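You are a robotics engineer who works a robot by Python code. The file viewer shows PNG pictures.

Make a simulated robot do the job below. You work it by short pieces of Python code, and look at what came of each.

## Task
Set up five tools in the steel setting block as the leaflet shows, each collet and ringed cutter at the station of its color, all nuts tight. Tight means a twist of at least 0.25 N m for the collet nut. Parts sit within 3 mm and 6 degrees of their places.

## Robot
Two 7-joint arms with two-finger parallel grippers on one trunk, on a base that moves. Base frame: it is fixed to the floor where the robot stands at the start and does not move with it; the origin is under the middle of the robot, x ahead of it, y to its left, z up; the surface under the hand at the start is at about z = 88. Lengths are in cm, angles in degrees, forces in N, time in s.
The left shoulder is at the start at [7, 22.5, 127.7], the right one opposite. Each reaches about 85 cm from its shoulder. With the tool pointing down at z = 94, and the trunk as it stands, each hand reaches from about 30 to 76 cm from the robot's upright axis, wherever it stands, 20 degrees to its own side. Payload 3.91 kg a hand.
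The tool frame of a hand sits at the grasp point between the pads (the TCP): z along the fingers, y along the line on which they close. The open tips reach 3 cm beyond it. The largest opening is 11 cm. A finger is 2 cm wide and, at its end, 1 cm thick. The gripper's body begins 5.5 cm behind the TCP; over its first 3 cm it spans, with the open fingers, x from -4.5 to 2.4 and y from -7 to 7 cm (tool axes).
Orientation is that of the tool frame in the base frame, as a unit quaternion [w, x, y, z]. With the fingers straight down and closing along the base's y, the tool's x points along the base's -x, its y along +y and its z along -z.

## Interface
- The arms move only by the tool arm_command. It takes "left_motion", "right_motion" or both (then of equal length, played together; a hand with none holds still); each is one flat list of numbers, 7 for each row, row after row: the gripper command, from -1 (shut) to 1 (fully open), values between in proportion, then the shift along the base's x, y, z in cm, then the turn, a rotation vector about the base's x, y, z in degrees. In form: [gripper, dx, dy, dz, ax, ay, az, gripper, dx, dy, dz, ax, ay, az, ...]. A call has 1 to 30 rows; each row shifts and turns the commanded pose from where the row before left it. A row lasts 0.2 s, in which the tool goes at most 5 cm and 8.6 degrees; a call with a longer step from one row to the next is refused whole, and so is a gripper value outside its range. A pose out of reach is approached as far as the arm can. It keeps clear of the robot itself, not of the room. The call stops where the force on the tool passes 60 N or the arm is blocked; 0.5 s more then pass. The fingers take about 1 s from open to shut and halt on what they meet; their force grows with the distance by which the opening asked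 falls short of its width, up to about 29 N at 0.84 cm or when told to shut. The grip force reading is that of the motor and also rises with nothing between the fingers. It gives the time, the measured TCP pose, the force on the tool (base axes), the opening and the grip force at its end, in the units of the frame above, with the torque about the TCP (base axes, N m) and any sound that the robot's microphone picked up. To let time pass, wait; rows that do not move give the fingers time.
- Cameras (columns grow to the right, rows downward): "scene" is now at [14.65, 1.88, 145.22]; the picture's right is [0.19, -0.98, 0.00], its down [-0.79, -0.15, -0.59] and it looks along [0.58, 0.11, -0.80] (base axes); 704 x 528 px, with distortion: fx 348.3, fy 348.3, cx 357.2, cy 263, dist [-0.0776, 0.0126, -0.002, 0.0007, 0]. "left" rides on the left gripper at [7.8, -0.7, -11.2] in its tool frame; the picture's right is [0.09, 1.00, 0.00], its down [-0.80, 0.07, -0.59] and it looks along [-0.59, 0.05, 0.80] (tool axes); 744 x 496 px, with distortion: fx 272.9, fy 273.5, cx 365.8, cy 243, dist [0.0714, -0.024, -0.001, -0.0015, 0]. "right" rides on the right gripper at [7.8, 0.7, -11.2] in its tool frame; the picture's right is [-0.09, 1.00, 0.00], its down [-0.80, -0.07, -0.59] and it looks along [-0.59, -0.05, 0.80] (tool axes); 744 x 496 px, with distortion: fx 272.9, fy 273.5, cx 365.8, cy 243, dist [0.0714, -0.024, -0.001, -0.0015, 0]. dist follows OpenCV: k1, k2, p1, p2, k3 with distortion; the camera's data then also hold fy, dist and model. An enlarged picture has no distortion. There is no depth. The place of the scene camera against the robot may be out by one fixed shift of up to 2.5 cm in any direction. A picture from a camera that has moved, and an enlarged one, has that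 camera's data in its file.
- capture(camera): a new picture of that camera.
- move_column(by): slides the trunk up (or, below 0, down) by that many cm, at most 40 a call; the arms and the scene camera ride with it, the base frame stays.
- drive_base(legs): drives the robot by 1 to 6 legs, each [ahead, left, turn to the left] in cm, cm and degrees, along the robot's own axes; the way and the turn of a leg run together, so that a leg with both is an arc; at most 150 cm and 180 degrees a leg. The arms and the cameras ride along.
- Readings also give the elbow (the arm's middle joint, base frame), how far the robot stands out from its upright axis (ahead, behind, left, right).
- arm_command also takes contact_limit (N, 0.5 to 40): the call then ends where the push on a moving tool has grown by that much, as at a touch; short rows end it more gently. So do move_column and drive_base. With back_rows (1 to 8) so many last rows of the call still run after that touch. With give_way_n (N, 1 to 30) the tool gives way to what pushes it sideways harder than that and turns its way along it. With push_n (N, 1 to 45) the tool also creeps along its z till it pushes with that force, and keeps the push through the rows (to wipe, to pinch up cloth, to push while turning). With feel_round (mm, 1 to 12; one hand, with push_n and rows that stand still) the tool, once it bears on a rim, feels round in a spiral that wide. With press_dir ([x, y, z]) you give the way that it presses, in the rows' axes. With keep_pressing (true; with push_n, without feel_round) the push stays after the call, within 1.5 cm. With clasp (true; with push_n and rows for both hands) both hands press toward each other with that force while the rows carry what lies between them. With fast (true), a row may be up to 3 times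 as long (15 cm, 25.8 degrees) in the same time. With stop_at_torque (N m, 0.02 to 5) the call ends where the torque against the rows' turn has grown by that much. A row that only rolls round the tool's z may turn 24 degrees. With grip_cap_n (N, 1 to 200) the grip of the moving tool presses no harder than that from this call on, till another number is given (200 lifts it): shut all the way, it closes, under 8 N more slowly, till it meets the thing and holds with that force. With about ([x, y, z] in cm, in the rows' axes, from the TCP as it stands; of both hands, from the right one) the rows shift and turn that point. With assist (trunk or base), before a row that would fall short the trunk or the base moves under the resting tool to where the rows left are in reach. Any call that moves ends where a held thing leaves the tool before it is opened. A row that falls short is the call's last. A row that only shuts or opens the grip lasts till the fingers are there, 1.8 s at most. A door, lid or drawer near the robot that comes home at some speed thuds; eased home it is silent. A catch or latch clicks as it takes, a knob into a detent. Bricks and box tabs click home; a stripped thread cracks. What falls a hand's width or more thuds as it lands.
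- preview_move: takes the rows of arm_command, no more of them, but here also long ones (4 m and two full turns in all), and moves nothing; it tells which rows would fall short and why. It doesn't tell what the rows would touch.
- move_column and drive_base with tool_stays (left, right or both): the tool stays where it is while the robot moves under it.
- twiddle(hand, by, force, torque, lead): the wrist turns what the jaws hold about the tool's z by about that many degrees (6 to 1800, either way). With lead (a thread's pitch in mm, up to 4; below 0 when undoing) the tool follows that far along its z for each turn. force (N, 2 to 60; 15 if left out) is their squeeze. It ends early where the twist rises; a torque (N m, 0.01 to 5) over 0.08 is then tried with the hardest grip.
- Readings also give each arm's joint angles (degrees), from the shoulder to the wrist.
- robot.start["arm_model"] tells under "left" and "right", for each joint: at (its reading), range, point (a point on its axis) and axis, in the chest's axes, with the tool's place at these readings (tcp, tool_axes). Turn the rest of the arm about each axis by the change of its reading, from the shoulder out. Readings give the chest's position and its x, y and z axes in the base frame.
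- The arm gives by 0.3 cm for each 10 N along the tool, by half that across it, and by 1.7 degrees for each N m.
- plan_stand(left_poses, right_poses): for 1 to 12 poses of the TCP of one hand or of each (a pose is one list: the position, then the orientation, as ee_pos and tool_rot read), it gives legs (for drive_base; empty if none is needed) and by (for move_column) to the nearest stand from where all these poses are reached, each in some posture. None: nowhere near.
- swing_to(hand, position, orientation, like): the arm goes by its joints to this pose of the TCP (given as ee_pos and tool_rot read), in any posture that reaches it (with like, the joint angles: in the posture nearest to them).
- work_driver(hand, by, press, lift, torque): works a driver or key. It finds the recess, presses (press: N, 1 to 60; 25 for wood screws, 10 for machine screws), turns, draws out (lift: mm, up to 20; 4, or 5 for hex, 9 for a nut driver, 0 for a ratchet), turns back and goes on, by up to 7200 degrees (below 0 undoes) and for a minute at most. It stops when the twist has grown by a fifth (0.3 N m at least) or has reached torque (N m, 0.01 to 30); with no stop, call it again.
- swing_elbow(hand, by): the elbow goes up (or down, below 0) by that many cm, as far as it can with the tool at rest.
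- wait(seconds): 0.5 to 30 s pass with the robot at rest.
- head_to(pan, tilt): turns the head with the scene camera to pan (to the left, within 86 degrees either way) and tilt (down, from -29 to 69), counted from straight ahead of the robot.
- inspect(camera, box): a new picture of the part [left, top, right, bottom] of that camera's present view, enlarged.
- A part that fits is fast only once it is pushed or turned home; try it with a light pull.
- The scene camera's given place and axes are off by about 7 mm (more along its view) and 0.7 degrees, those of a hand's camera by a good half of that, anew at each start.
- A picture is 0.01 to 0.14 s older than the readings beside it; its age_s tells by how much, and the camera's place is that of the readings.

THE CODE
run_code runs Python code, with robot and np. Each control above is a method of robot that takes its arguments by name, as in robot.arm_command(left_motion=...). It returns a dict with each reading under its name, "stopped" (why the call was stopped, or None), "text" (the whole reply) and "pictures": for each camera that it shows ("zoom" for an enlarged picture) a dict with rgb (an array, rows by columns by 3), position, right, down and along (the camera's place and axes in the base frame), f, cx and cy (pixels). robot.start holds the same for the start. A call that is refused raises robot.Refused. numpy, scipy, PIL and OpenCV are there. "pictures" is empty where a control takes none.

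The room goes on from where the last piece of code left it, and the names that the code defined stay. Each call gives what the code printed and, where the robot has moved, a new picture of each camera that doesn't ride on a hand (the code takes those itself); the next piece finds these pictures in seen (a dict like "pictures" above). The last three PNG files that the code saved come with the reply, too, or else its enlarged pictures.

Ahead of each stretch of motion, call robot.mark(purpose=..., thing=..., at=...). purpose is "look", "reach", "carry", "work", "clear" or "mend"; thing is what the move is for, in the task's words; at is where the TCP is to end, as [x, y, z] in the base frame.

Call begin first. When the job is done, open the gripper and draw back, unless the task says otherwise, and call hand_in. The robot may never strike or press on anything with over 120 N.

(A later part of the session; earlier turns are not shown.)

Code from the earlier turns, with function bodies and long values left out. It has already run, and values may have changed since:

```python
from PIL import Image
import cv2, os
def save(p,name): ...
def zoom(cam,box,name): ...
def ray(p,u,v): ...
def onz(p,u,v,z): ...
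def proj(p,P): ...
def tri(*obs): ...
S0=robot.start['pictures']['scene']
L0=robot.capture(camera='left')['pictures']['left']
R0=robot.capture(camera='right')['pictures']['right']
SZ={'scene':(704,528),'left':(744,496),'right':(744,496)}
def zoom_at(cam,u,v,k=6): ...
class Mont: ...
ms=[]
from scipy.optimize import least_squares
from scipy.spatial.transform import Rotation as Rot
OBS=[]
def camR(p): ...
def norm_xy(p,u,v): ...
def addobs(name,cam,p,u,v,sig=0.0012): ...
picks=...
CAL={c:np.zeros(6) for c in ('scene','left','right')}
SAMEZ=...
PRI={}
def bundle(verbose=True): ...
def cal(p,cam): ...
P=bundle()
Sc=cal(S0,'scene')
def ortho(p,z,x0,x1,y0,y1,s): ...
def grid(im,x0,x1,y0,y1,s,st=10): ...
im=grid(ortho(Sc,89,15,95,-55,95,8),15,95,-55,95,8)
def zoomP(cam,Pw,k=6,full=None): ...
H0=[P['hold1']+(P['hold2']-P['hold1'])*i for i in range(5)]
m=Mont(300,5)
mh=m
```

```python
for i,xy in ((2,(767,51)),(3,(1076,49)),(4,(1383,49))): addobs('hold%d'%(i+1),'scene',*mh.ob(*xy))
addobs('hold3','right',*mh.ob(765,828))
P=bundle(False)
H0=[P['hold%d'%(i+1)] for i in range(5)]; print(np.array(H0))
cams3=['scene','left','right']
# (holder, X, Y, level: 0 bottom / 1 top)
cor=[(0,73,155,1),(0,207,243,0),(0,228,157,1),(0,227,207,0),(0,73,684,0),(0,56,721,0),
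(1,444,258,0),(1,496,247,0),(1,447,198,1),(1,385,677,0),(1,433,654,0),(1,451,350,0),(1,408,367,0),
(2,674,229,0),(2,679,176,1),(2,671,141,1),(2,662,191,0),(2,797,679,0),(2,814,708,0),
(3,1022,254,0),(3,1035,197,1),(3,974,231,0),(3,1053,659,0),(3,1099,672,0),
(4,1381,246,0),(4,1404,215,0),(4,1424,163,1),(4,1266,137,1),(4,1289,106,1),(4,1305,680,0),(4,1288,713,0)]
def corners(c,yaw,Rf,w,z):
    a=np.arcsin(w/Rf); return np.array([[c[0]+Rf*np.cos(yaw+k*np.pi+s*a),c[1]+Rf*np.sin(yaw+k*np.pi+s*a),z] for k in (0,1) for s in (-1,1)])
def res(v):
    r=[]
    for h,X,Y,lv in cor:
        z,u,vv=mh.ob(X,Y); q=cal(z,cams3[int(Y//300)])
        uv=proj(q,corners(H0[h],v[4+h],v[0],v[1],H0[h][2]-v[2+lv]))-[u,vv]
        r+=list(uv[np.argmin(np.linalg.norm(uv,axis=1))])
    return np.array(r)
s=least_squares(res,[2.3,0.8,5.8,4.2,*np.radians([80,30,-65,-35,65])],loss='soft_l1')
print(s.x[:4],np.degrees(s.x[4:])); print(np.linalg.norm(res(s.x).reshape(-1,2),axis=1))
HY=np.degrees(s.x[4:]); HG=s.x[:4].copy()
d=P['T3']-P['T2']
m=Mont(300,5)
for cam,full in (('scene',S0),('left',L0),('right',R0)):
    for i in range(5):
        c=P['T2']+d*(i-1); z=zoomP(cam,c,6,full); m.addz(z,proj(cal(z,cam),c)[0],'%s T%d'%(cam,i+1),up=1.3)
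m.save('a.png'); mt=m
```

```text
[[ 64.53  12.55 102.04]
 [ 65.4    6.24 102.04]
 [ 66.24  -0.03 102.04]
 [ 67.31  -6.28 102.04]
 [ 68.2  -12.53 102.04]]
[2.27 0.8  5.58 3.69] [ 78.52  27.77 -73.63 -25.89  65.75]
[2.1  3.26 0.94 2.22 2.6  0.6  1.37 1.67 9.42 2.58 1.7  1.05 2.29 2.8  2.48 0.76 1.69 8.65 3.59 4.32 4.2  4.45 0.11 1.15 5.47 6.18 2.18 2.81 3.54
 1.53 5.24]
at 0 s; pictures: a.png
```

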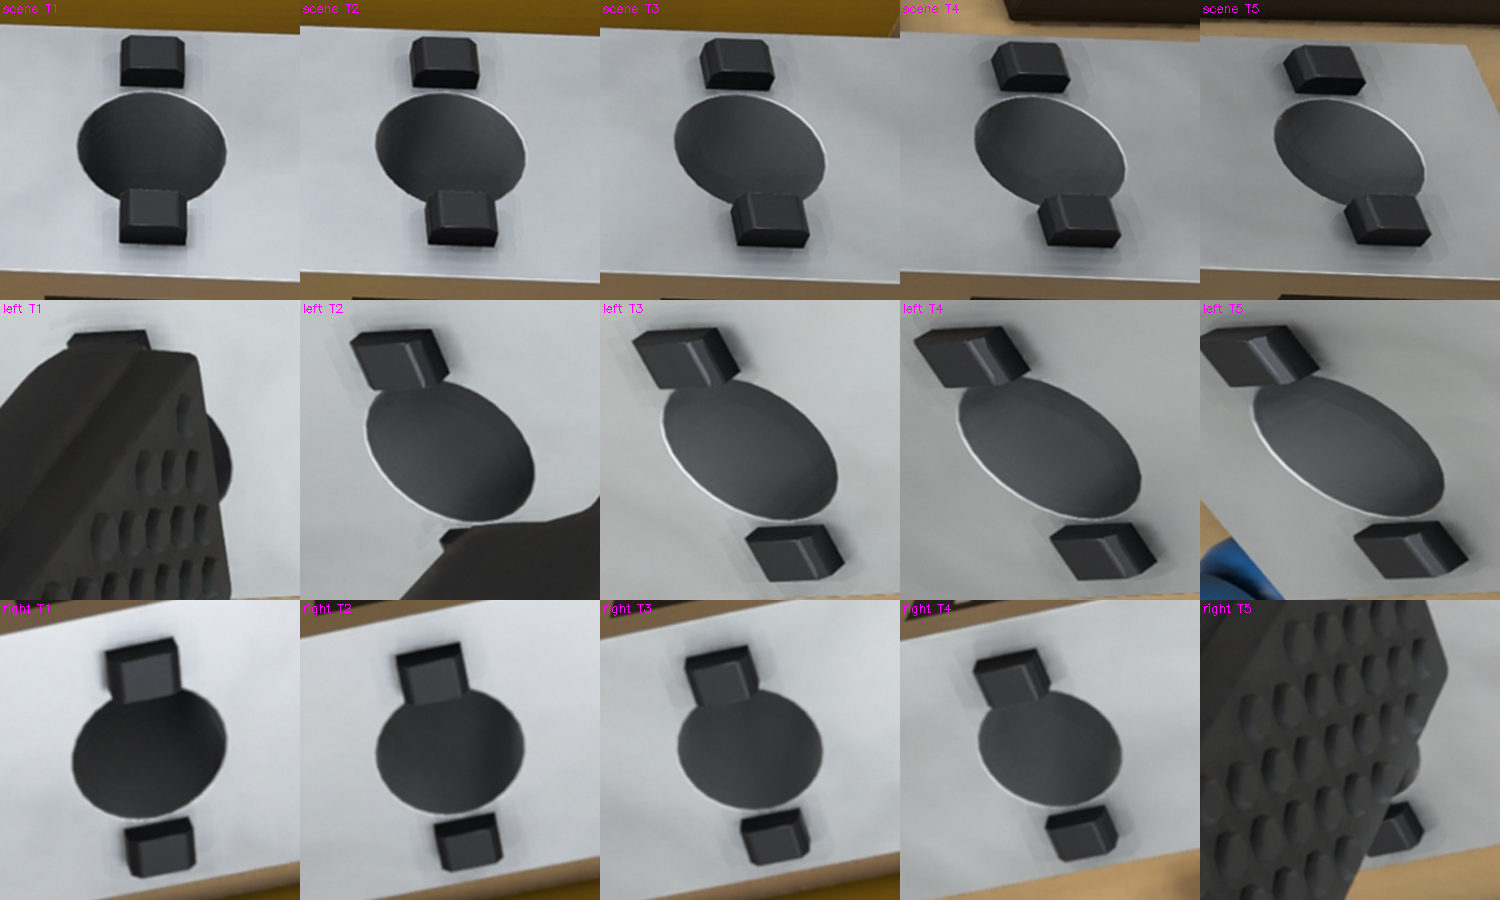

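```python
for cam,i,xy in (('scene',0,(152,150)),('scene',4,(1349,152)),('left',4,(1348,446)),('right',0,(150,752))): addobs('T%d'%(i+1),cam,*mt.ob(*xy))
P=bundle(False); TT=np.array([P['T%d'%i] for i in range(1,6)]); print(TT, np.linalg.norm(np.diff(TT,axis=0),axis=1), np.degrees(np.arctan2(TT[4,0]-TT[0,0],TT[0,1]-TT[4,1])))
AM=robot.start['arm_model']
def fk(hand,q):
    a=AM[hand]; R=np.eye(3); t=np.zeros(3); pts=[]
    for i in range(7):
        p=np.array(a['point'][i]); ax=np.array(a['axis'][i]); ax=ax/np.linalg.norm(ax)
        pts.append(R@p+t)
        Ri=Rot.from_rotvec(ax*np.radians(q[i]-a['at'][i])).as_matrix()
        t=R@(p-Ri@p)+t; R=R@Ri
    return R@np.array(a['tcp'])+t, R@np.array(a['tool_axes']).T, np.array(pts)
def Rdown(yaw): return Rot.from_euler('z',yaw,degrees=True).as_matrix()@np.diag([-1.,1,-1])
def ik(hand,pos,R,q0,stand=(0,0,0,127.65)):
    Rb=Rot.from_euler('z',stand[2],degrees=True).as_matrix()
    p=Rb.T@(np.array(pos)-[stand[0]+0.35,stand[1]+0.13,stand[3]]); Rt=Rb.T@R
    rg=np.array(AM[hand]['range']); q0=np.clip(q0,rg[:,0]+.1,rg[:,1]-.1)
    def f(q):
        t,Rq,_=fk(hand,q); return np.r_[t-p,Rot.from_matrix(Rq@Rt.T).as_rotvec()*30,(q-q0)*0.002]
    s=least_squares(f,q0,bounds=(rg[:,0],rg[:,1])); return s.x,np.linalg.norm(s.fun[:6])
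for hand,targets in (('left',[(64.5,12.5,103),(66.2,0,103),(53,4.9,104),(56.5,-18.7,104),(37,12,93),(33,38,93),(48,45,93)]),('right',[(66.2,0,103),(68.2,-12.5,103),(55.4,-10.8,104),(57.7,-26.6,104),(58.4,-36.8,93),(48,-26,99),(53,4.9,108)])):
    for t in targets:
        for yaw in (-40,0,40):
            q,e=ik(hand,t,Rdown(yaw),np.array(AM[hand]['at']),(7,0,0,127.65)); print(hand,t,yaw,np.round(q),round(e,2),np.round(fk(hand,q)[2][3]))
```

```text
[[ 53.07   4.9   96.32]
 [ 54.22  -2.96  96.32]
 [ 55.39 -10.84  96.31]
 [ 56.54 -18.71  96.31]
 [ 57.65 -26.57  96.32]] [7.94 7.96 7.95 7.94] 8.277067199893995
left (64.5, 12.5, 103) -40 [-66. 147.  60.  93. -65.  18. 110.] 6.24 [31. 37. 10.]
left (64.5, 12.5, 103) 0 [-66. 147.  60.  93. -65.  18. 150.] 6.24 [31. 37. 10.]
left (64.5, 12.5, 103) 40 [-66. 147.  60.  84. -70.  24. 172.] 9.19 [31. 37. 10.]
left (66.2, 0, 103) -40 [-66. 147.  64. 100. -57.  15. 119.] 14.3 [31. 37. 10.]
left (66.2, 0, 103) 0 [-66. 147.  64. 100. -57.  15. 159.] 14.3 [31. 37. 10.]
left (66.2, 0, 103) 40 [-66. 147.  64.  89. -64.  23. 172.] 18.27 [31. 37. 10.]
left (53, 4.9, 104) -40 [-66. 147.  68. 112. -68.  15. 129.] 5.76 [31. 37. 10.]
left (53, 4.9, 104) 0 [-66. 147.  68. 112. -68.  15. 169.] 5.76 [31. 37. 10.]
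left (53, 4.9, 104) 40 [-66. 147.  67.  93. -77.  28. 172.] 14.7 [31. 37. 10.]
left (56.5, -18.7, 104) -40 [-66. 147.  71. 115. -50.  12. 137.] 23.86 [31. 37. 10.]
left (56.5, -18.7, 104) 0 [-66. 147.  70. 114. -50.  13. 172.] 23.98 [31. 37. 10.]
left (56.5, -18.7, 104) 40 [-66. 147.  70. 101. -57.  22. 172.] 31.19 [31. 37. 10.]
left (37, 12, 93) -40 [-66. 147.  46. 135. -52.  -5. 142.] 2.11 [31. 38.  9.]
left (37, 12, 93) 0 [-66. 144.  43. 132. -49.  -4. 172.] 4.07 [30. 39.  9.]
left (37, 12, 93) 40 [-66. 106.  28. 142. -40. -23. 172.] 13.04 [16. 51.  2.]
left (33, 38, 93) -40 [-18. 127. -28. 135. -32.  -2.  90.] 0.0 [14. 47. 16.]
left (33, 38, 93) 0 [-16. 125. -28. 135. -35.  -2. 129.] 0.0 [13. 48. 15.]
left (33, 38, 93) 40 [-14. 123. -29. 135. -37.  -3. 168.] 0.0 [12. 48. 15.]
left (48, 45, 93) -40 [-42. 124.   3. 102. -42.  16.  83.] 0.0 [19. 47. 11.]
left (48, 45, 93) 0 [-43. 118.   9. 101. -49.  13. 119.] 0.0 [18. 49.  9.]
left (48, 45, 93) 40 [-46. 114.  15. 101. -54.  11. 157.] 0.0 [17. 50.  8.]
right (66.2, 0, 103) -40 [  98.  -12. -114.   32.  -84.   26.  172.] 1.41 [ 35. -15.   3.]
right (66.2, 0, 103) 0 [ 110.   -8. -133.   56.  -60.   42.  158.] 0.0 [ 35. -17.   9.]
right (66.2, 0, 103) 40 [ 114.  -10. -141.   60.  -50.   46.  126.] 0.0 [ 34. -16.  11.]
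right (68.2, -12.5, 103) -40 [ 101.   12. -112.   54.  -81.   20.  172.] 0.0 [ 36. -27.   5.]
right (68.2, -12.5, 103) 0 [ 112.    8. -135.   63.  -61.   38.  147.] 0.0 [ 35. -25.  10.]
right (68.2, -12.5, 103) 40 [ 116.    5. -143.   66.  -51.   43.  114.] 0.0 [ 34. -24.  12.]
right (55.4, -10.8, 104) -40 [ 100.   27. -103.   79.  -84.   17.  172.] 8.09 [ 34. -34.   4.]
right (55.4, -10.8, 104) 0 [ 119.   24. -123.  100.  -65.   22.  163.] 0.0 [ 32. -33.  13.]
right (55.4, -10.8, 104) 40 [ 122.   21. -128.  101.  -60.   25.  126.] 0.0 [ 31. -32.  14.]
right (57.7, -26.6, 104) -40 [ 105.   48. -107.   92.  -84.   11.  172.] 0.68 [ 27. -44.   5.]
right (57.7, -26.6, 104) 0 [ 124.   41. -134.   97.  -67.   22.  141.] 0.0 [ 27. -41.  12.]
right (57.7, -26.6, 104) 40 [ 128.   38. -141.   98.  -61.   25.  103.] 0.0 [ 27. -40.  14.]
right (58.4, -36.8, 93) -40 [ 109.   49. -137.   85.  -59.   15.  164.] 0.0 [ 27. -44.   5.]
right (58.4, -36.8, 93) 0 [ 112.   47. -144.   86.  -54.   18.  127.] 0.0 [ 27. -44.   7.]
right (58.4, -36.8, 93) 40 [ 114.   45. -147.   86.  -52.   19.   89.] 0.0 [ 27. -43.   7.]
right (48, -26, 99) -40 [ 85.  66. -91. 112. -84.  -1. 172.] 3.7 [ 21. -49.  -1.]
right (48, -26, 99) 0 [ 123.   54. -135.  119.  -66.    8.  149.] 0.0 [ 23. -46.   9.]
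right (48, -26, 99) 40 [ 126.   52. -140.  119.  -62.   10.  110.] 0.0 [ 23. -45.  10.]
right (53, 4.9, 108) -40 [ 111.  -23. -134.   39.  -84.   60.  172.] 10.76 [ 32. -10.   9.]
right (53, 4.9, 108) 0 [ 112.    2. -105.   85.  -78.   24.  172.] 0.0 [ 35. -22.  11.]
right (53, 4.9, 108) 40 [ 124.   -1. -119.   89.  -61.   35.  140.] 0.0 [ 32. -20.  16.]
at 0 s; pictures: none, as the robot has not moved
```

```python
rng=np.random.default_rng(0)
def ikm(hand,pos,R,q0,stand,w=0.03):
    Rb=Rot.from_euler('z',stand[2],degrees=True).as_matrix()
    p=Rb.T@(np.array(pos)-[stand[0]+0.35,stand[1]+0.13,stand[3]]); Rt=Rb.T@R
    rg=np.array(AM[hand]['range']); q0=np.clip(q0,rg[:,0]+.1,rg[:,1]-.1); mid=rg.mean(1); hw=(rg[:,1]-rg[:,0])/2
    def f(q):
        t,Rq,_=fk(hand,q); return np.r_[t-p,Rot.from_matrix(Rq@Rt.T).as_rotvec()*30,w*10*((q-mid)/hw)**3]
    s=least_squares(f,q0,bounds=(rg[:,0],rg[:,1]),max_nfev=80); return s.x,np.linalg.norm(s.fun[:6])
def allsol(hand,t,yaw,stand,n=14):
    rg=np.array(AM[hand]['range']); out=[]
    for i in range(n):
        q,e=ikm(hand,t,Rdown(yaw),rng.uniform(rg[:,0],rg[:,1]),stand)
        if e<0.15 and not any(np.abs(q-o).max()<15 for o in out): out.append(q)
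    return out
import time
t0=time.time()
for hand,t in (('left',(64.5,12.5,103)),('left',(55.4,-10.8,104)),('left',(35.8,32.7,93)),('right',(66.2,0,103)),('right',(57.7,-26.6,104))):
    for q in allsol(hand,t,0,(7,0,0,127.65)): print(hand,t,np.round(q),np.round(fk(hand,q)[2][3]))
print(time.time()-t0)
```

```text
left (64.5, 12.5, 103) [ 109.   17. -122.   73.  -70.   25.  146.] [34. 29.  9.]
left (55.4, -10.8, 104) [ 123.  -18. -132.   75.  -44.   43. -171.] [31. 12. 14.]
left (55.4, -10.8, 104) [ 108.  -12. -112.   66.  -73.   27.  169.] [34. 14.  8.]
left (35.8, 32.7, 93) [-29. 109.   0. 134. -56.  -8. 137.] [13. 51.  8.]
left (35.8, 32.7, 93) [ 50.  88. -70. 133. -76. -14. 132.] [ 9. 52. -1.]
left (35.8, 32.7, 93) [125. -12. 147. 136.  33.  -3. 166.] [32. 17. 16.]
right (66.2, 0, 103) [ 105.   -7. -123.   50.  -72.   33.  148.] [ 35. -17.   7.]
right (66.2, 0, 103) [  45.  -15.  -21.   67.   13. -115.   14.] [ 28. -14. -19.]
right (57.7, -26.6, 104) [-53. 141.  40.  98. -62.  25. 143.] [ 27. -40.  14.]
right (57.7, -26.6, 104) [ 118.   44. -126.   96.  -73.   18.  138.] [ 27. -42.  10.]
7.325507879257202
at 0 s; pictures: none, as the robot has not moved
```

```python
st=(8,3,0,127.65); qr=np.array([112,8,-130,63,-61,38,100.])
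for t,yaw in (((64.5,12.5,102),100),((64.5,12.5,111),100),((53,4.9,111),30),((53,4.9,102),30),((57.7,-26.6,102),23),((58.4,-36.8,93),30),((47,-18,99),40),((50,-36,99),40),((53,4.9,112),40)):
    q,e=ikm('right',t,Rdown(yaw),qr,st); print('R',t,yaw,np.round(q),round(e,2),np.round(fk('right',q)[2][3]))
ql=np.array([112,40,-130,100,-61,20,100.])
for t,yaw in (((37,12.2,93),-60),((33,37.8,93),-60),((48,45,93),-60),((53,4.9,104),-60),((56.5,-18.7,104),-60),((57.7,-26.6,104),-60)):
    q,e=ikm('left',t,Rdown(yaw),ql,st); print('L',t,yaw,np.round(q),round(e,2),np.round(fk('left',q)[2][3]))

ST={k:v for k,v in robot.start.items() if k not in('pictures','arm_model')}
def upd(r):
    for k,v in r.items():
        if k not in('pictures',): ST[k]=v
    return r
def quatR(q): return Rot.from_quat([q[1],q[2],q[3],q[0]]).as_matrix()
def pose(h): return np.array(ST[h+'_ee_pos'],float), quatR(ST[h+'_tool_rot'])
YAW={'left':0.,'right':0.}
def yaw_tilt(h,R=None):
    if R is None: R=pose(h)[1]
    zt=-R[:,2]; ax=np.cross([0,0,1.],zt); n=np.linalg.norm(ax)
    tv=ax/n*np.arcsin(min(1,n)) if n>1e-9 else np.zeros(3)
    R0=Rot.from_rotvec(-tv).as_matrix()@R
    y=np.degrees(np.arctan2(-R0[1,0],-R0[0,0])); y=YAW[h]+(y-YAW[h]+180)%360-180
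    return y,np.degrees(tv[:2])
def Rof(v): return Rot.from_rotvec(np.radians([v[4],v[5],0])).as_matrix()@Rdown(v[3])
GR={'left':11.,'right':11.}   # commanded opening, cm
def state(h):
    y,t=yaw_tilt(h); return np.r_[pose(h)[0],y,t,GR[h]]
def dense(h,wps,v,w,blend):
    V=[state(h)]; sp=[]
    for wp in wps:
        n=V[-1].copy(); n[4:6]=wp.get('tilt',(0,0))
        if 'p' in wp: n[:3]=wp['p']
        if 'yaw' in wp: n[3]=wp['yaw']
        if 'g' in wp: n[6]=wp['g']
        V.append(n); sp.append(wp.get('v',v))
    V=np.array(V); L=np.maximum(np.linalg.norm(np.diff(V[:,:3],axis=0),axis=1),1e-6)
    D=[V[0]]; S=[]
    for i in range(len(L)):
        b1=min(wps[i].get('b',blend),0.45*L[i],0.45*L[i+1]) if i+1<len(L) else 0
        e=V[i+1]+(V[i]-V[i+1])*b1/L[i]; a=D[-1]
        for t in np.linspace(0,1,41)[1:]: D.append(a+(e-a)*t); S.append(sp[i])
        if b1>0:
            c=V[i+1]+(V[i+2]-V[i+1])*b1/L[i+1]
            for t in np.linspace(0,1,21)[1:]: D.append((1-t)**2*e+2*t*(1-t)*V[i+1]+t*t*c); S.append(sp[i]*(1-t)+sp[i+1]*t)
    D=np.array(D); dd=np.diff(D,axis=0)
    dt=np.maximum.reduce([np.linalg.norm(dd[:,:3],axis=1)/np.array(S),np.linalg.norm(dd[:,3:6],axis=1)/w,np.abs(dd[:,6])/3.0,np.full(len(dd),1e-6)])
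    return D,np.r_[0,np.cumsum(dt)]
def sample(D,T,N):
    wt=np.ones(N)
    if N>=3: wt[0]=0.6; wt[-1]=0.45
    u=np.r_[0,np.cumsum(wt)]/wt.sum()*T[-1]
    return np.stack([np.interp(u,T,D[:,k]) for k in range(7)],1)
def torows(S):
    out=[]
    for a,b in zip(S[:-1],S[1:]):
        out.append([float(np.clip(b[6]/5.5-1,-1,1)),*(b[:3]-a[:3]),*np.degrees(Rot.from_matrix(Rof(b)@Rof(a).T).as_rotvec())])
    return np.array(out)
def plan(paths,v=4.5,w=8.2,blend=2.5):
    dn={h:dense(h,wps,v,w,blend) for h,wps in paths.items()}
    Tm=max(T[-1] for D,T in dn.values()); N=int(np.ceil(Tm+0.95)) if Tm>1 else (1 if Tm<0.5 else 2)
    if Tm>2 or N>2: N=max(N,3)
    return {h:sample(D,T,N) for h,(D,T) in dn.items()}
def show(r=None,hs=('left','right')):
    for h in hs:
        s=state(h); print(h,'p',s[:3],'yaw %.1f'%s[3],'tilt',s[4:6],'F',np.array(ST[h+'_force']),'M',np.array(ST[h+'_moment']),'open',ST[h+'_opening'],'gf',ST[h+'_finger_force'],'q',np.round(ST[h+'_joint angles']))
    if r is not None:
        keys=[k+':' for k in robot.start]
        extra=[l for l in r['text'].split('\n') if not any(l.startswith(k) for k in keys)]
        print('t',r.get('time'),'stopped',r.get('stopped'),extra)
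def go(left=None,right=None,v=4.5,w=8.2,blend=2.5,preview=False,quiet=False,**kw):
    paths={h:p for h,p in (('left',left),('right',right)) if p}
    S=plan(paths,v,w,blend); R={h:torows(s) for h,s in S.items()}
    N=len(next(iter(R.values())))
    if preview:
        r=robot.preview_move(**{h+'_motion':[float(x) for x in R[h][:30].ravel()] for h in R}); print(N,'rows;',r['text']); return r
    for k in range(0,N,30):
        r=upd(robot.arm_command(**{h+'_motion':[float(x) for x in R[h][k:k+30].ravel()] for h in R},**kw))
        for h in R: GR[h]=S[h][min(N,k+30)][6]; YAW[h]=S[h][min(N,k+30)][3]
        if r['stopped']: break
    if not quiet: show(r,list(R))
    return r
def grip(h,op,n=1,**kw):
    r=upd(robot.arm_command(**{h+'_motion':[float(np.clip(op/5.5-1,-1,1)),0,0,0,0,0,0]*n},**kw)); GR[h]=op; show(r,[h]); return r
def cap(cam): return robot.capture(camera=cam)['pictures'][cam]
show()
```

```text
R (64.5, 12.5, 102) 100 [ 107.  -23. -134.   44.  -62.   46.   63.] 0.02 [ 33. -10.   7.]
R (64.5, 12.5, 111) 100 [ 121.  -23. -139.   50.  -54.   60.   70.] 0.03 [ 31. -10.  13.]
R (53, 4.9, 111) 30 [ 126.    6. -115.   94.  -66.   34.  148.] 0.0 [ 31. -24.  17.]
R (53, 4.9, 102) 30 [ 112.    6. -115.   93.  -66.   20.  147.] 0.0 [ 35. -24.  10.]
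R (57.7, -26.6, 102) 23 [ 116.   50. -126.   97.  -73.   15.  111.] 0.0 [ 26. -44.   8.]
R (58.4, -36.8, 93) 30 [  96.   58. -115.   81.  -71.    6.   83.] 0.0 [ 24. -47.   1.]
R (47, -18, 99) 40 [ 113.   51. -122.  123.  -71.    5.  118.] 0.0 [ 26. -45.   7.]
R (50, -36, 99) 40 [ 110.   74. -118.  106.  -80.    3.   80.] 0.01 [ 16. -51.   3.]
R (53, 4.9, 112) 40 [ 128.    6. -116.   94.  -65.   36.  138.] 0.0 [ 31. -24.  18.]
L (37, 12.2, 93) -60 [ 100.   27. -120.  131.  -65.   -9.  130.] 0.0 [34. 34.  4.]
L (33, 37.8, 93) -60 [ -1. 108. -32. 138. -54. -10.  70.] 0.01 [ 8. 51.  9.]
L (48, 45, 93) -60 [  86.   80. -102.  103.  -75.   -4.   53.] 0.0 [14. 52. -1.]
L (53, 4.9, 104) -60 [ 118.   12. -118.  100.  -64.   23.  117.] 0.0 [33. 27. 13.]
L (56.5, -18.7, 104) -60 [ 99. -23. -98.  49. -81.  13. 103.] 4.05 [33.  9.  4.]
L (57.7, -26.6, 104) -60 [ 98. -23. -97.  51. -74.  11. 107.] 9.86 [33.  9.  3.]
left p [ 38.74  21.58 125.3 ] yaw 0.0 tilt [0.   0.11] F [1.1 0.  0.4] M [0.01 0.01 0.02] open 11.0 gf 0.2 q [-14. 142.  44. 117. -78.  52. 150.]
right p [ 37.13  -5.59 125.96] yaw 0.1 tilt [0. 0.] F [ 0.8  0.5 -0.4] M [0.02 0.01 0.01] open 10.99 gf 0.0 q [ 144.   24. -103.  110.  -84.   50.  173.]
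at 0 s; pictures: none, as the robot has not moved
```

```python
def jac_ik(hand,p,Rt,q0,it=60,marg=4):
    a=AM[hand]; rg=np.array(a['range'])+[marg,-marg]; q=np.clip(np.array(q0,float),rg[:,0],rg[:,1]); mid=rg.mean(1); hw=(rg[:,1]-rg[:,0])/2
    AX=[np.array(x)/np.linalg.norm(x) for x in a['axis']]; PT=np.array(a['point'])
    for k in range(it):
        R=np.eye(3); t=np.zeros(3); ps=[]; axs=[]
        for i in range(7):
            ps.append(R@PT[i]+t); axs.append(R@AX[i]); Ri=cv2.Rodrigues(AX[i]*np.radians(q[i]-a['at'][i]))[0]
            t=R@(PT[i]-Ri@PT[i])+t; R=R@Ri
        tp=R@np.array(a['tcp'])+t; Rq=R@np.array(a['tool_axes']).T
        e=np.r_[p-tp,cv2.Rodrigues(Rt@Rq.T)[0].ravel()*30]
        if np.linalg.norm(e)<0.05: break
        axs=np.array(axs); J=np.r_[np.cross(axs,tp-np.array(ps)).T,axs.T*30]
        free=np.ones(7)
        for _ in range(3):
            Jf=J*free; dq=Jf.T@np.linalg.solve(Jf@Jf.T+2*np.eye(6),e)
            bad=((q<=rg[:,0]+1e-6)&(dq<0))|((q>=rg[:,1]-1e-6)&(dq>0))
            if not bad.any(): break
            free[bad]=0
        dq=np.degrees(dq); dq*=min(1,15/max(1e-9,np.abs(dq).max())); q=np.clip(q+dq,rg[:,0],rg[:,1])
    return q,np.linalg.norm(e)
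t0=time.time()
xs=np.arange(12,76,3.); ys=np.arange(-39,82,3.)
RM={}
for z in (93,104,112):
    M=np.zeros((len(xs),len(ys)))
    for i,x in enumerate(xs):
        for j,y in enumerate(ys):
            if np.hypot(x-7,y-22.5)>66: M[i,j]=9; continue
            q,e=jac_ik('left',np.array([x-.35,y-.13,z-127.65]),Rdown(-70),[110,np.clip(25+1.3*(y-15),-15,80),-120,90,-65,15,90],it=25)
            M[i,j]=e
    RM[z]=M
    print(z,'y from 81 (left) to -39')
    for i in range(len(xs))[::-1]: print('%3d '%xs[i]+''.join('#' if e<0.1 else '.' for e in M[i,::-1]))
print(time.time()-t0)
```

```text
93 y from 81 (left) to -39
 75 .........................................
 72 .........................................
 69 .........................................
 66 ................########.................
 63 .............##############..............
 60 ..........###################............
 57 .........#####################...........
 54 .......########################..........
 51 ......##########################.........
 48 .....###########################.........
 45 ....#############################........
 42 ...##############################........
 39 ...##############################........
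 36 ..###############################........
 33 .################################........
 30 .################################........
 27 #################################........
 24 #################......##########........
 21 ###############..........#######.........
 18 ###############..........######..........
 15 ##############............#####..........
 12 ##############............####...........
104 y from 81 (left) to -39
 75 .........................................
 72 .........................................
 69 .........................................
 66 ................#########................
 63 .............###############.............
 60 ...........##################............
 57 .........#####################...........
 54 ........#######################..........
 51 ......##########################.........
 48 .....###########################.........
 45 .....####.#######################........
 42 ..............###################........
 39 ................#################........
 36 .................################........
 33 ..................###############........
 30 .....##................##########........
 27 ...##.#######............########........
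 24 #############.............#######........
 21 #############..............#####.........
 18 #############..............#####.........
 15 ############................###..........
 12 ##########...............................
112 y from 81 (left) to -39
 75 .........................................
 72 .........................................
 69 .........................................
 66 ....................#....................
 63 ...............############..............
 60 .............################............
 57 ............##################...........
 54 ............###################..........
 51 .............###################.........
 48 ..............##################.........
 45 ................#################........
 42 .................################........
 39 .................################........
 36 ..................################.......
 33 ..................################.......
 30 .......................###########.......
 27 ......#####..............#########.......
 24 ...##########.............#######........
 21 #############..............######........
 18 #############..............######........
 15 ##########..................#####........
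 12 ########......................#..........
18.451974630355835
at 0 s; pictures: none, as the robot has not moved
```

```python
def rel(p,st): return np.array([p[0]-st[0],p[1]-st[1],p[2]])
st=(9,-8)
go(left=[dict(p=rel((64.5,12.5,108),st),yaw=-10),dict(p=rel((64.5,12.5,102),st)),dict(p=rel((64.5,12.5,111),st)),dict(p=rel((53,4.9,111),st),yaw=-80),dict(p=rel((53,4.9,102),st))],preview=True)
go(left=[dict(p=rel((33,37.8,102),st),yaw=-40),dict(p=rel((33,37.8,93),st)),dict(p=rel((33,37.8,108),st)),dict(p=rel((56.5,-18.7,108),st),yaw=-40)],preview=True)
st=(8,3)
go(right=[dict(p=rel((64.5,12.5,108),st),yaw=100),dict(p=rel((64.5,12.5,102),st)),dict(p=rel((64.5,12.5,111),st)),dict(p=rel((53,4.9,111),st),yaw=30),dict(p=rel((53,4.9,102),st))],preview=True)
```

```text
19 rows; left hand would fall short: row 6 (row 6: joint 1, 2 at its end (1 is at the shoulder); short by 1.2 cm and 0.0 degrees; another posture of the arm reaches the last pose; with assist the robot looks for a place from which the rows are in reach)
28 rows; left hand would fall short: row 23, 24, 25, 26, 27, 28 (row 23: joint 1, 2, 5 at its end (1 is at the shoulder); short by 2.5 cm and 0.0 degrees; the last pose is in reach with the trunk moved by 15.0 cm; with assist the robot looks for a place from which the rows are in reach)
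26 rows; right hand would fall short: row 12, 13, 15 (row 12: the arm would meet the robot's body; short by 0.3 cm and 1.0 degrees; another posture of the arm reaches the last pose; with assist the robot looks for a place from which the rows are in reach)
at 0 s; pictures: scene
```

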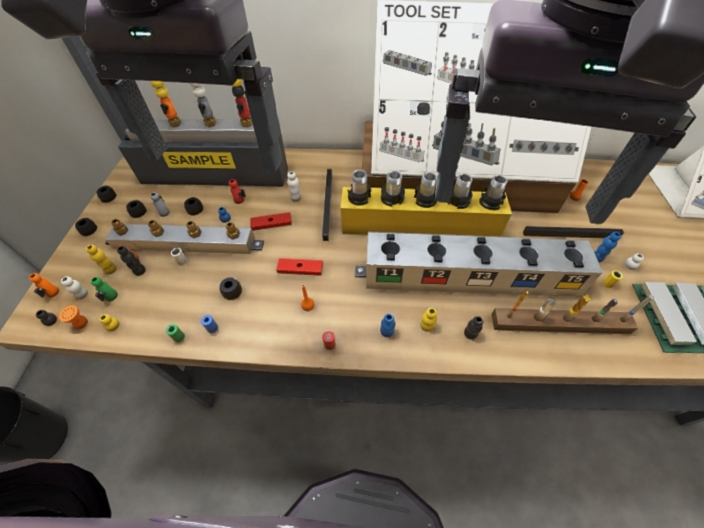

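```python
q0=np.array(AM['left']['at'])
def swingpath(hand,qa,qb,stand):
    for t in np.linspace(0,1,9):
        tp,Rq,pts=fk(hand,qa+(qb-qa)*t); print('  ',np.round(tp+[stand[0],stand[1],127.65]),'tilt',round(np.degrees(np.arccos(-Rq[2,2]))),'elbow',np.round(pts[3]+[stand[0],stand[1],127.65]))
for t,yaw,stn,qq in (((64.5,12.5,112),-10,(9,-8,0,127.65),ql),((33,37.8,104),-40,(9,-8,0,127.65),np.array([90,75,-100,120,-70,0,90.])),((37,12.2,104),-40,(9,-8,0,127.65),ql)):
    q,e=ikm('left',t,Rdown(yaw),qq,stn); print(t,np.round(q),round(e,2)); swingpath('left',q0,q,stn)
for st in ((10,6),(8,8),(11,3)):
    go(right=[dict(p=rel((64.5,12.5,108),st),yaw=100),dict(p=rel((64.5,12.5,102),st)),dict(p=rel((64.5,12.5,111),st)),dict(p=rel((53,4.9,111),st),yaw=30),dict(p=rel((53,4.9,102),st))],preview=True)
```

```text
(64.5, 12.5, 112) [ 127.   26. -131.   83.  -72.   35.  131.] 0.0
   [ 47.  13. 126.] tilt 0 elbow [ 23.  32. 151.]
   [ 48.  23. 128.] tilt 15 elbow [ 16.  38. 147.]
   [ 49.  29. 125.] tilt 31 elbow [ 13.  42. 139.]
   [ 51.  29. 120.] tilt 44 elbow [ 15.  44. 132.]
   [ 54.  24. 115.] tilt 52 elbow [ 20.  44. 126.]
   [ 57.  15. 112.] tilt 52 elbow [ 28.  42. 125.]
   [ 58.   8. 110.] tilt 43 elbow [ 34.  38. 128.]
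   [ 60.   7. 109.] tilt 25 elbow [ 38.  33. 135.]
code16:5: RuntimeWarning: invalid value encountered in arccos
  tp,Rq,pts=fk(hand,qa+(qb-qa)*t); print('  ',np.round(tp+[stand[0],stand[1],127.65]),'tilt',round(np.degrees(np.arccos(-Rq[2,2]))),'elbow',np.round(pts[3]+[stand[0],stand[1],127.65]))
Traceback (most recent call last):
  File "code16", line 7, in <module>
    q,e=ikm('left',t,Rdown(yaw),qq,stn); print(t,np.round(q),round(e,2)); swingpath('left',q0,q,stn)
                                                                          ~~~~~~~~~^^^^^^^^^^^^^^^^^
  File "code16", line 5, in swingpath
    tp,Rq,pts=fk(hand,qa+(qb-qa)*t); print('  ',np.round(tp+[stand[0],stand[1],127.65]),'tilt',round(np.degrees(np.arccos(-Rq[2,2]))),'elbow',np.round(pts[3]+[stand[0],stand[1],127.65]))
                                                                                               ~~~~~^^^^^^^^^^^^^^^^^^^^^^^^^^^^^^^^^
ValueError: cannot convert float NaN to integer
at 0 s; pictures: none, as the robot has not moved
```

```python
def swingpath(hand,qa,qb,stand):
    for t in np.linspace(0,1,9):
        tp,Rq,pts=fk(hand,qa+(qb-qa)*t); print('  ',np.round(tp+[stand[0],stand[1],127.65]),'tilt',round(np.degrees(np.arccos(min(1,-Rq[2,2])))),'elbow',np.round(pts[3]+[stand[0],stand[1],127.65]))
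for st in ((9,-8),(9,-5),(11,-5),(9,-2)):
    print(st)
    go(right=[dict(p=rel((67.3,-6.3,108),st),yaw=30),dict(p=rel((67.3,-6.3,102),st)),dict(p=rel((67.3,-6.3,111),st)),dict(p=rel((56.5,-18.7,111),st),yaw=64),dict(p=rel((56.5,-18.7,102),st))],preview=True)
    go(right=[dict(p=rel((48.7,-31,100),st),yaw=40),dict(p=rel((48.7,-31,112),st)),dict(p=rel((53,4.9,112),st),yaw=50),dict(p=rel((53,4.9,107),st))],preview=True)
```

```text
(9, -8)
16 rows; every row is in reach
19 rows; right hand would fall short: row 18 (row 18: the arm would meet the other arm; short by 1.9 cm and 0.0 degrees; the last pose is in reach with the trunk moved by -10.0 cm; with assist the robot looks for a place from which the rows are in reach)
(9, -5)
16 rows; every row is in reach
20 rows; every row is in reach
(11, -5)
16 rows; every row is in reach
20 rows; every row is in reach
(9, -2)
16 rows; every row is in reach
20 rows; every row is in reach
at 0 s; pictures: scene
```

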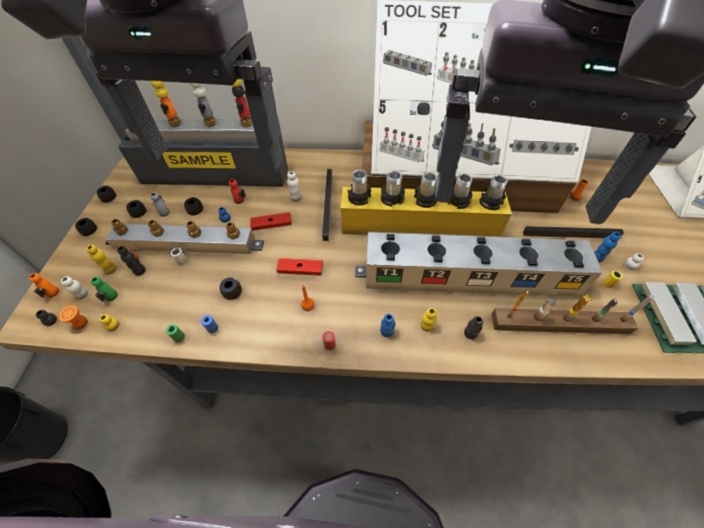

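```python
robot.mark(purpose='reach',thing='tool holder 4 in the yellow rack',at=[46.1,-13.1,126])
r=upd(robot.drive_base(legs=[[9,-7.5,0]])); print(r['text'])
S1=cap('scene'); L1=cap('left'); R1=cap('right')
save(L1,'a.png'); save(R1,'b.png')
```

```text
time: 1.8
left_ee_pos: [47.72, 14.13, 125.3]
left_tool_rot: [-0.002, 0.0, 1.0, 0.0]
left_force: [-0.3, -0.4, -0.2]
left_moment: [0.04, 0.0, 0.02]
left_opening: 11.0
left_finger_force: 0.0
left_joint angles: [-13.7, 142.0, 44.1, 116.9, -77.8, 52.5, 150.4]
left_elbow: [23.1, 32.61, 150.95]
right_ee_pos: [46.05, -13.12, 125.81]
right_tool_rot: [-0.001, -0.001, 1.0, 0.0]
right_force: [-0.8, 1.3, 0.8]
right_moment: [0.01, 0.02, 0.0]
right_opening: 10.99
right_finger_force: 0.0
right_joint angles: [144.3, 23.6, -102.8, 109.5, -83.7, 49.8, 172.9]
right_elbow: [32.65, -39.79, 150.6]
trunk travel left (down, up): [-77.2, 16.8]
robot x, y, heading: [8.78, -7.31, 0.1]
stands out: [44.1, 26.5, 47.6, 39.3]
chest position: [9.49, -7.38, 127.69]
chest axes: [[1.0, -0.0002, -0.0043], [0.0002, 1.0, 0.0002], [0.0043, -0.0002, 1.0]]
head pan, tilt: [11.0, 53.3]
at 2 s; pictures: scene, a.png, b.png
```

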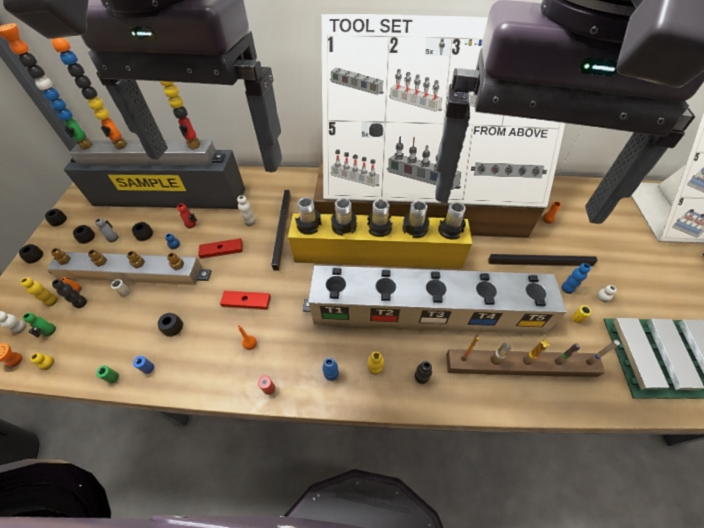

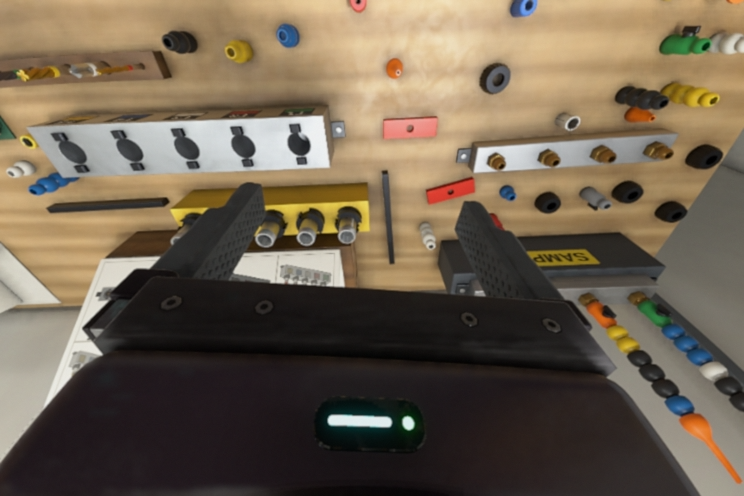

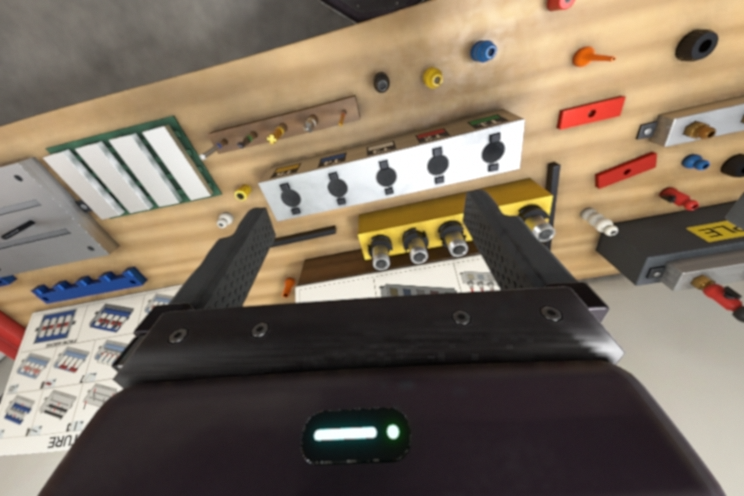

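```python
from scipy import ndimage as ndi
def rect(q,c,half,s):
    n=int(2*half*s); a=(np.arange(n)-(n-1)/2)/s
    X,Y=np.meshgrid(c[0]-a,c[1]-a,indexing='ij')
    uv=proj(q,np.c_[X.ravel(),Y.ravel(),np.full(X.size,c[2])]).reshape(n,n,2).astype(np.float32)
    return cv2.remap(np.ascontiguousarray(q['rgb']).astype(np.uint8),uv[...,0],uv[...,1],cv2.INTER_CUBIC)
def findcirc(q,c,r0,search=0.5,dr=0.07,pol=0,s=None,arc=None):
    # horizontal circle near c, radius r0; pol +1: brighter outside, -1: darker outside, 0: any
    c=np.array(c,float); half=r0*1.15+search+0.15
    if s is None: s=110/half
    im=rect(q,c,half,s); n=im.shape[0]; m=(n-1)/2
    f=ndi.gaussian_filter(im.astype(float),(1,1,0))
    G0=np.gradient(f,axis=0); G1=np.gradient(f,axis=1)
    th=np.linspace(0,2*np.pi,120,endpoint=False)
    if arc is not None:
        wa=np.degrees(np.arctan2(-np.sin(th),-np.cos(th))); th=th[np.abs((wa-arc[0]+180)%360-180)<=arc[1]]
    cs,sn=np.cos(th),np.sin(th)
    def rg(a,b,cs_,sn_):
        g=G0[a,b]*cs_[...,None]+G1[a,b]*sn_[...,None]
        return np.linalg.norm(g,axis=-1) if pol==0 else pol*g.mean(-1)*1.7
    k=int(search*s); o=np.arange(-k,k+1); best=(-1e9,)
    for r in np.arange(r0*(1-dr)*s,r0*(1+dr)*s+.5,1.0):
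        a=np.clip(np.round(m+o[:,None,None]+r*cs).astype(int),0,n-1); b=np.clip(np.round(m+o[None,:,None]+r*sn).astype(int),0,n-1)
        a,b=np.broadcast_arrays(a,b); g=rg(a,b,cs,sn); sc=(np.sign(g)*np.sqrt(np.abs(g))).mean(-1); i=np.unravel_index(sc.argmax(),sc.shape)
        if sc[i]>best[0]: best=(sc[i],m+o[i[0]],m+o[i[1]],r)
    v=np.array(best[1:])
    for it in range(2):
        d=np.arange(-2.5,2.51,0.25); A=v[0]+(v[2]+d[None])*cs[:,None]; B=v[1]+(v[2]+d[None])*sn[:,None]
        g=np.stack([ndi.map_coordinates(G0[...,ch],[A,B],order=1)*cs[:,None]+ndi.map_coordinates(G1[...,ch],[A,B],order=1)*sn[:,None] for ch in range(3)],-1)
        g=np.linalg.norm(g,axis=-1) if pol==0 else pol*g.mean(-1)
        j=g.argmax(1); ok=(j>0)&(j<len(d)-1)&(g.max(1)>0.25*np.median(g.max(1))); pa=A[np.arange(len(th)),j][ok]; pb=B[np.arange(len(th)),j][ok]
        if ok.sum()<8: break
        v=least_squares(lambda v:np.hypot(pa-v[0],pb-v[1])-v[2],v,loss='cauchy',f_scale=0.5).x
    C=np.array([c[0]-(v[0]-m)/s,c[1]-(v[1]-m)/s,c[2]]); ov=im.copy()
    for t in np.linspace(0,2*np.pi,24,endpoint=False): cv2.circle(ov,(int(round(v[1]+v[2]*np.sin(t))),int(round(v[0]+v[2]*np.cos(t)))),1,(255,0,255),-1)
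    return C,v[2]/s,ov,float(ok.mean())
def sheet(ims,name,cols=5,T=220,labels=None):
    R=(len(ims)+cols-1)//cols; out=np.zeros((R*T,cols*T,3),np.uint8)
    for i,im in enumerate(ims):
        im=cv2.resize(np.ascontiguousarray(im),(T,T),interpolation=cv2.INTER_AREA if im.shape[0]>T else cv2.INTER_CUBIC)
        if labels: cv2.putText(im,labels[i],(2,12),0,0.42,(0,255,255),1)
        out[(i//cols)*T:(i//cols+1)*T,(i%cols)*T:(i%cols+1)*T]=im
    Image.fromarray(out).save(name)
def zfit(cam,c,half,full=None):
    # enlarged picture that holds a ball of radius half round c
    if full is None: full=cap(cam)
    q=cal(full,cam); c=np.array(c,float); u,v=proj(q,c)[0]
    uv=proj(q,[c+half*np.array(d) for d in ((1,0,0),(-1,0,0),(0,1,0),(0,-1,0),(.7,.7,0),(-.7,.7,0),(.7,-.7,0),(-.7,-.7,0))])
    W,H=SZ[cam]; k=min(6,W/(2.1*np.abs(uv[:,0]-u).max()),H/(2.1*np.abs(uv[:,1]-v).max()))
    return zoom_at(cam,u,v,max(k,1.01))
def meas(cam,c,r0,full=None,search=0.5,**kw):
    z=zfit(cam,c,r0*1.15+search+0.15,full); q=cal(z,cam)
    C,r,ov,ok=findcirc(q,c,r0,search,**kw); return dict(C=C,r=r,ov=ov,ok=ok,z=z,uv=proj(q,C)[0],cam=cam,pos=q['position'])
def batch(items,fulls,name='a.png',cols=6):
    out=[]
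    for n,cam,c,r0,kw in items:
        m=meas(cam,c,r0,fulls.get(cam),**kw); m['name']=n; out.append(m); print(len(out)-1,n,cam,m['C'],'d',m['C'][:2]-np.array(c)[:2],'r %.3f ok %.2f'%(m['r'],m['ok']))
    sheet([m['ov'] for m in out],name,cols,labels=['%d %s %s'%(i,m['name'],m['cam']) for i,m in enumerate(out)]); return out
def accept(ms,skip=()):
    for i,m in enumerate(ms):
        if i not in skip: addobs(m['name'],m['cam'],m['z'],*m['uv'])
F={'scene':S1,'left':L1,'right':R1}
it=[('T%d'%i,cam,P['T%d'%i],1.62,dict(pol=1)) for cam in F for i in range(1,6)]
it+=[('hold%d'%i,cam,P['hold%d'%i],1.26,dict(dr=0.05)) for cam,ii in (('scene',(1,2,3,4,5)),('left',(1,2,3)),('right',(1,3,4,5))) for i in ii]
it+=[('nutA',cam,P['nutA'],0.72,dict(pol=0,dr=0.12)) for cam in F]
ms_=batch(it,F)
z=zoom('scene',[320,10,500,145],'b.png')
```

```text
0 T1 scene [53.09  4.9  96.32] d [0.01 0.  ] r 1.655 ok 0.86
1 T2 scene [54.23 -2.96 96.32] d [0.02 0.01] r 1.653 ok 0.86
2 T3 scene [ 55.37 -10.82  96.31] d [-0.02  0.01] r 1.652 ok 0.86
3 T4 scene [ 56.52 -18.7   96.31] d [-0.02  0.01] r 1.651 ok 0.86
4 T5 scene [ 57.66 -26.57  96.32] d [ 0.01 -0.01] r 1.649 ok 0.85
5 T1 left [53.05  4.79 96.32] d [-0.02 -0.11] r 1.663 ok 0.88
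6 T2 left [54.2  -3.12 96.32] d [-0.01 -0.16] r 1.659 ok 0.91
7 T3 left [ 55.35 -11.03  96.31] d [-0.04 -0.19] r 1.661 ok 0.92
8 T4 left [ 56.5  -18.95  96.31] d [-0.03 -0.25] r 1.659 ok 0.91
9 T5 left [ 57.67 -26.89  96.32] d [ 0.01 -0.33] r 1.660 ok 0.94
10 T1 right [53.13  4.7  96.32] d [ 0.06 -0.2 ] r 1.655 ok 0.88
11 T2 right [54.25 -3.16 96.32] d [ 0.04 -0.2 ] r 1.654 ok 0.88
12 T3 right [ 55.39 -11.02  96.31] d [-0.   -0.18] r 1.656 ok 0.88
13 T4 right [ 56.52 -18.91  96.31] d [-0.01 -0.2 ] r 1.653 ok 0.87
14 T5 right [ 57.66 -26.81  96.32] d [ 0.01 -0.24] r 1.653 ok 0.87
15 hold1 scene [ 64.55  12.6  102.03] d [0.02 0.04] r 1.268 ok 0.89
16 hold2 scene [ 65.47   6.31 102.03] d [0.07 0.06] r 1.270 ok 0.68
17 hold3 scene [ 66.39   0.01 102.03] d [0.15 0.03] r 1.272 ok 0.69
18 hold4 scene [ 67.32  -6.29 102.03] d [ 0.01 -0.01] r 1.273 ok 0.67
19 hold5 scene [ 68.25 -12.59 102.03] d [ 0.04 -0.06] r 1.275 ok 0.72
20 hold1 left [ 64.55  12.48 102.03] d [ 0.01 -0.08] r 1.285 ok 0.97
21 hold2 left [ 65.49   6.15 102.03] d [ 0.09 -0.1 ] r 1.287 ok 0.94
22 hold3 left [ 66.42  -0.18 102.03] d [ 0.17 -0.16] r 1.288 ok 0.98
23 hold1 right [ 64.6   12.41 102.03] d [ 0.07 -0.15] r 1.279 ok 0.78
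24 hold3 right [ 66.45  -0.16 102.03] d [ 0.21 -0.14] r 1.285 ok 0.92
25 hold4 right [ 67.37  -6.48 102.03] d [ 0.05 -0.2 ] r 1.286 ok 0.92
26 hold5 right [ 68.29 -12.81 102.03] d [ 0.08 -0.28] r 1.289 ok 0.93
27 nutA scene [43.49 32.37 91.22] d [-0.02  0.02] r 0.803 ok 1.00
28 nutA left [43.48 32.25 91.22] d [-0.03 -0.1 ] r 0.805 ok 0.89
29 nutA right [43.61 32.04 91.22] d [ 0.1  -0.31] r 0.797 ok 1.00
at 2 s; pictures: a.png, b.png
```

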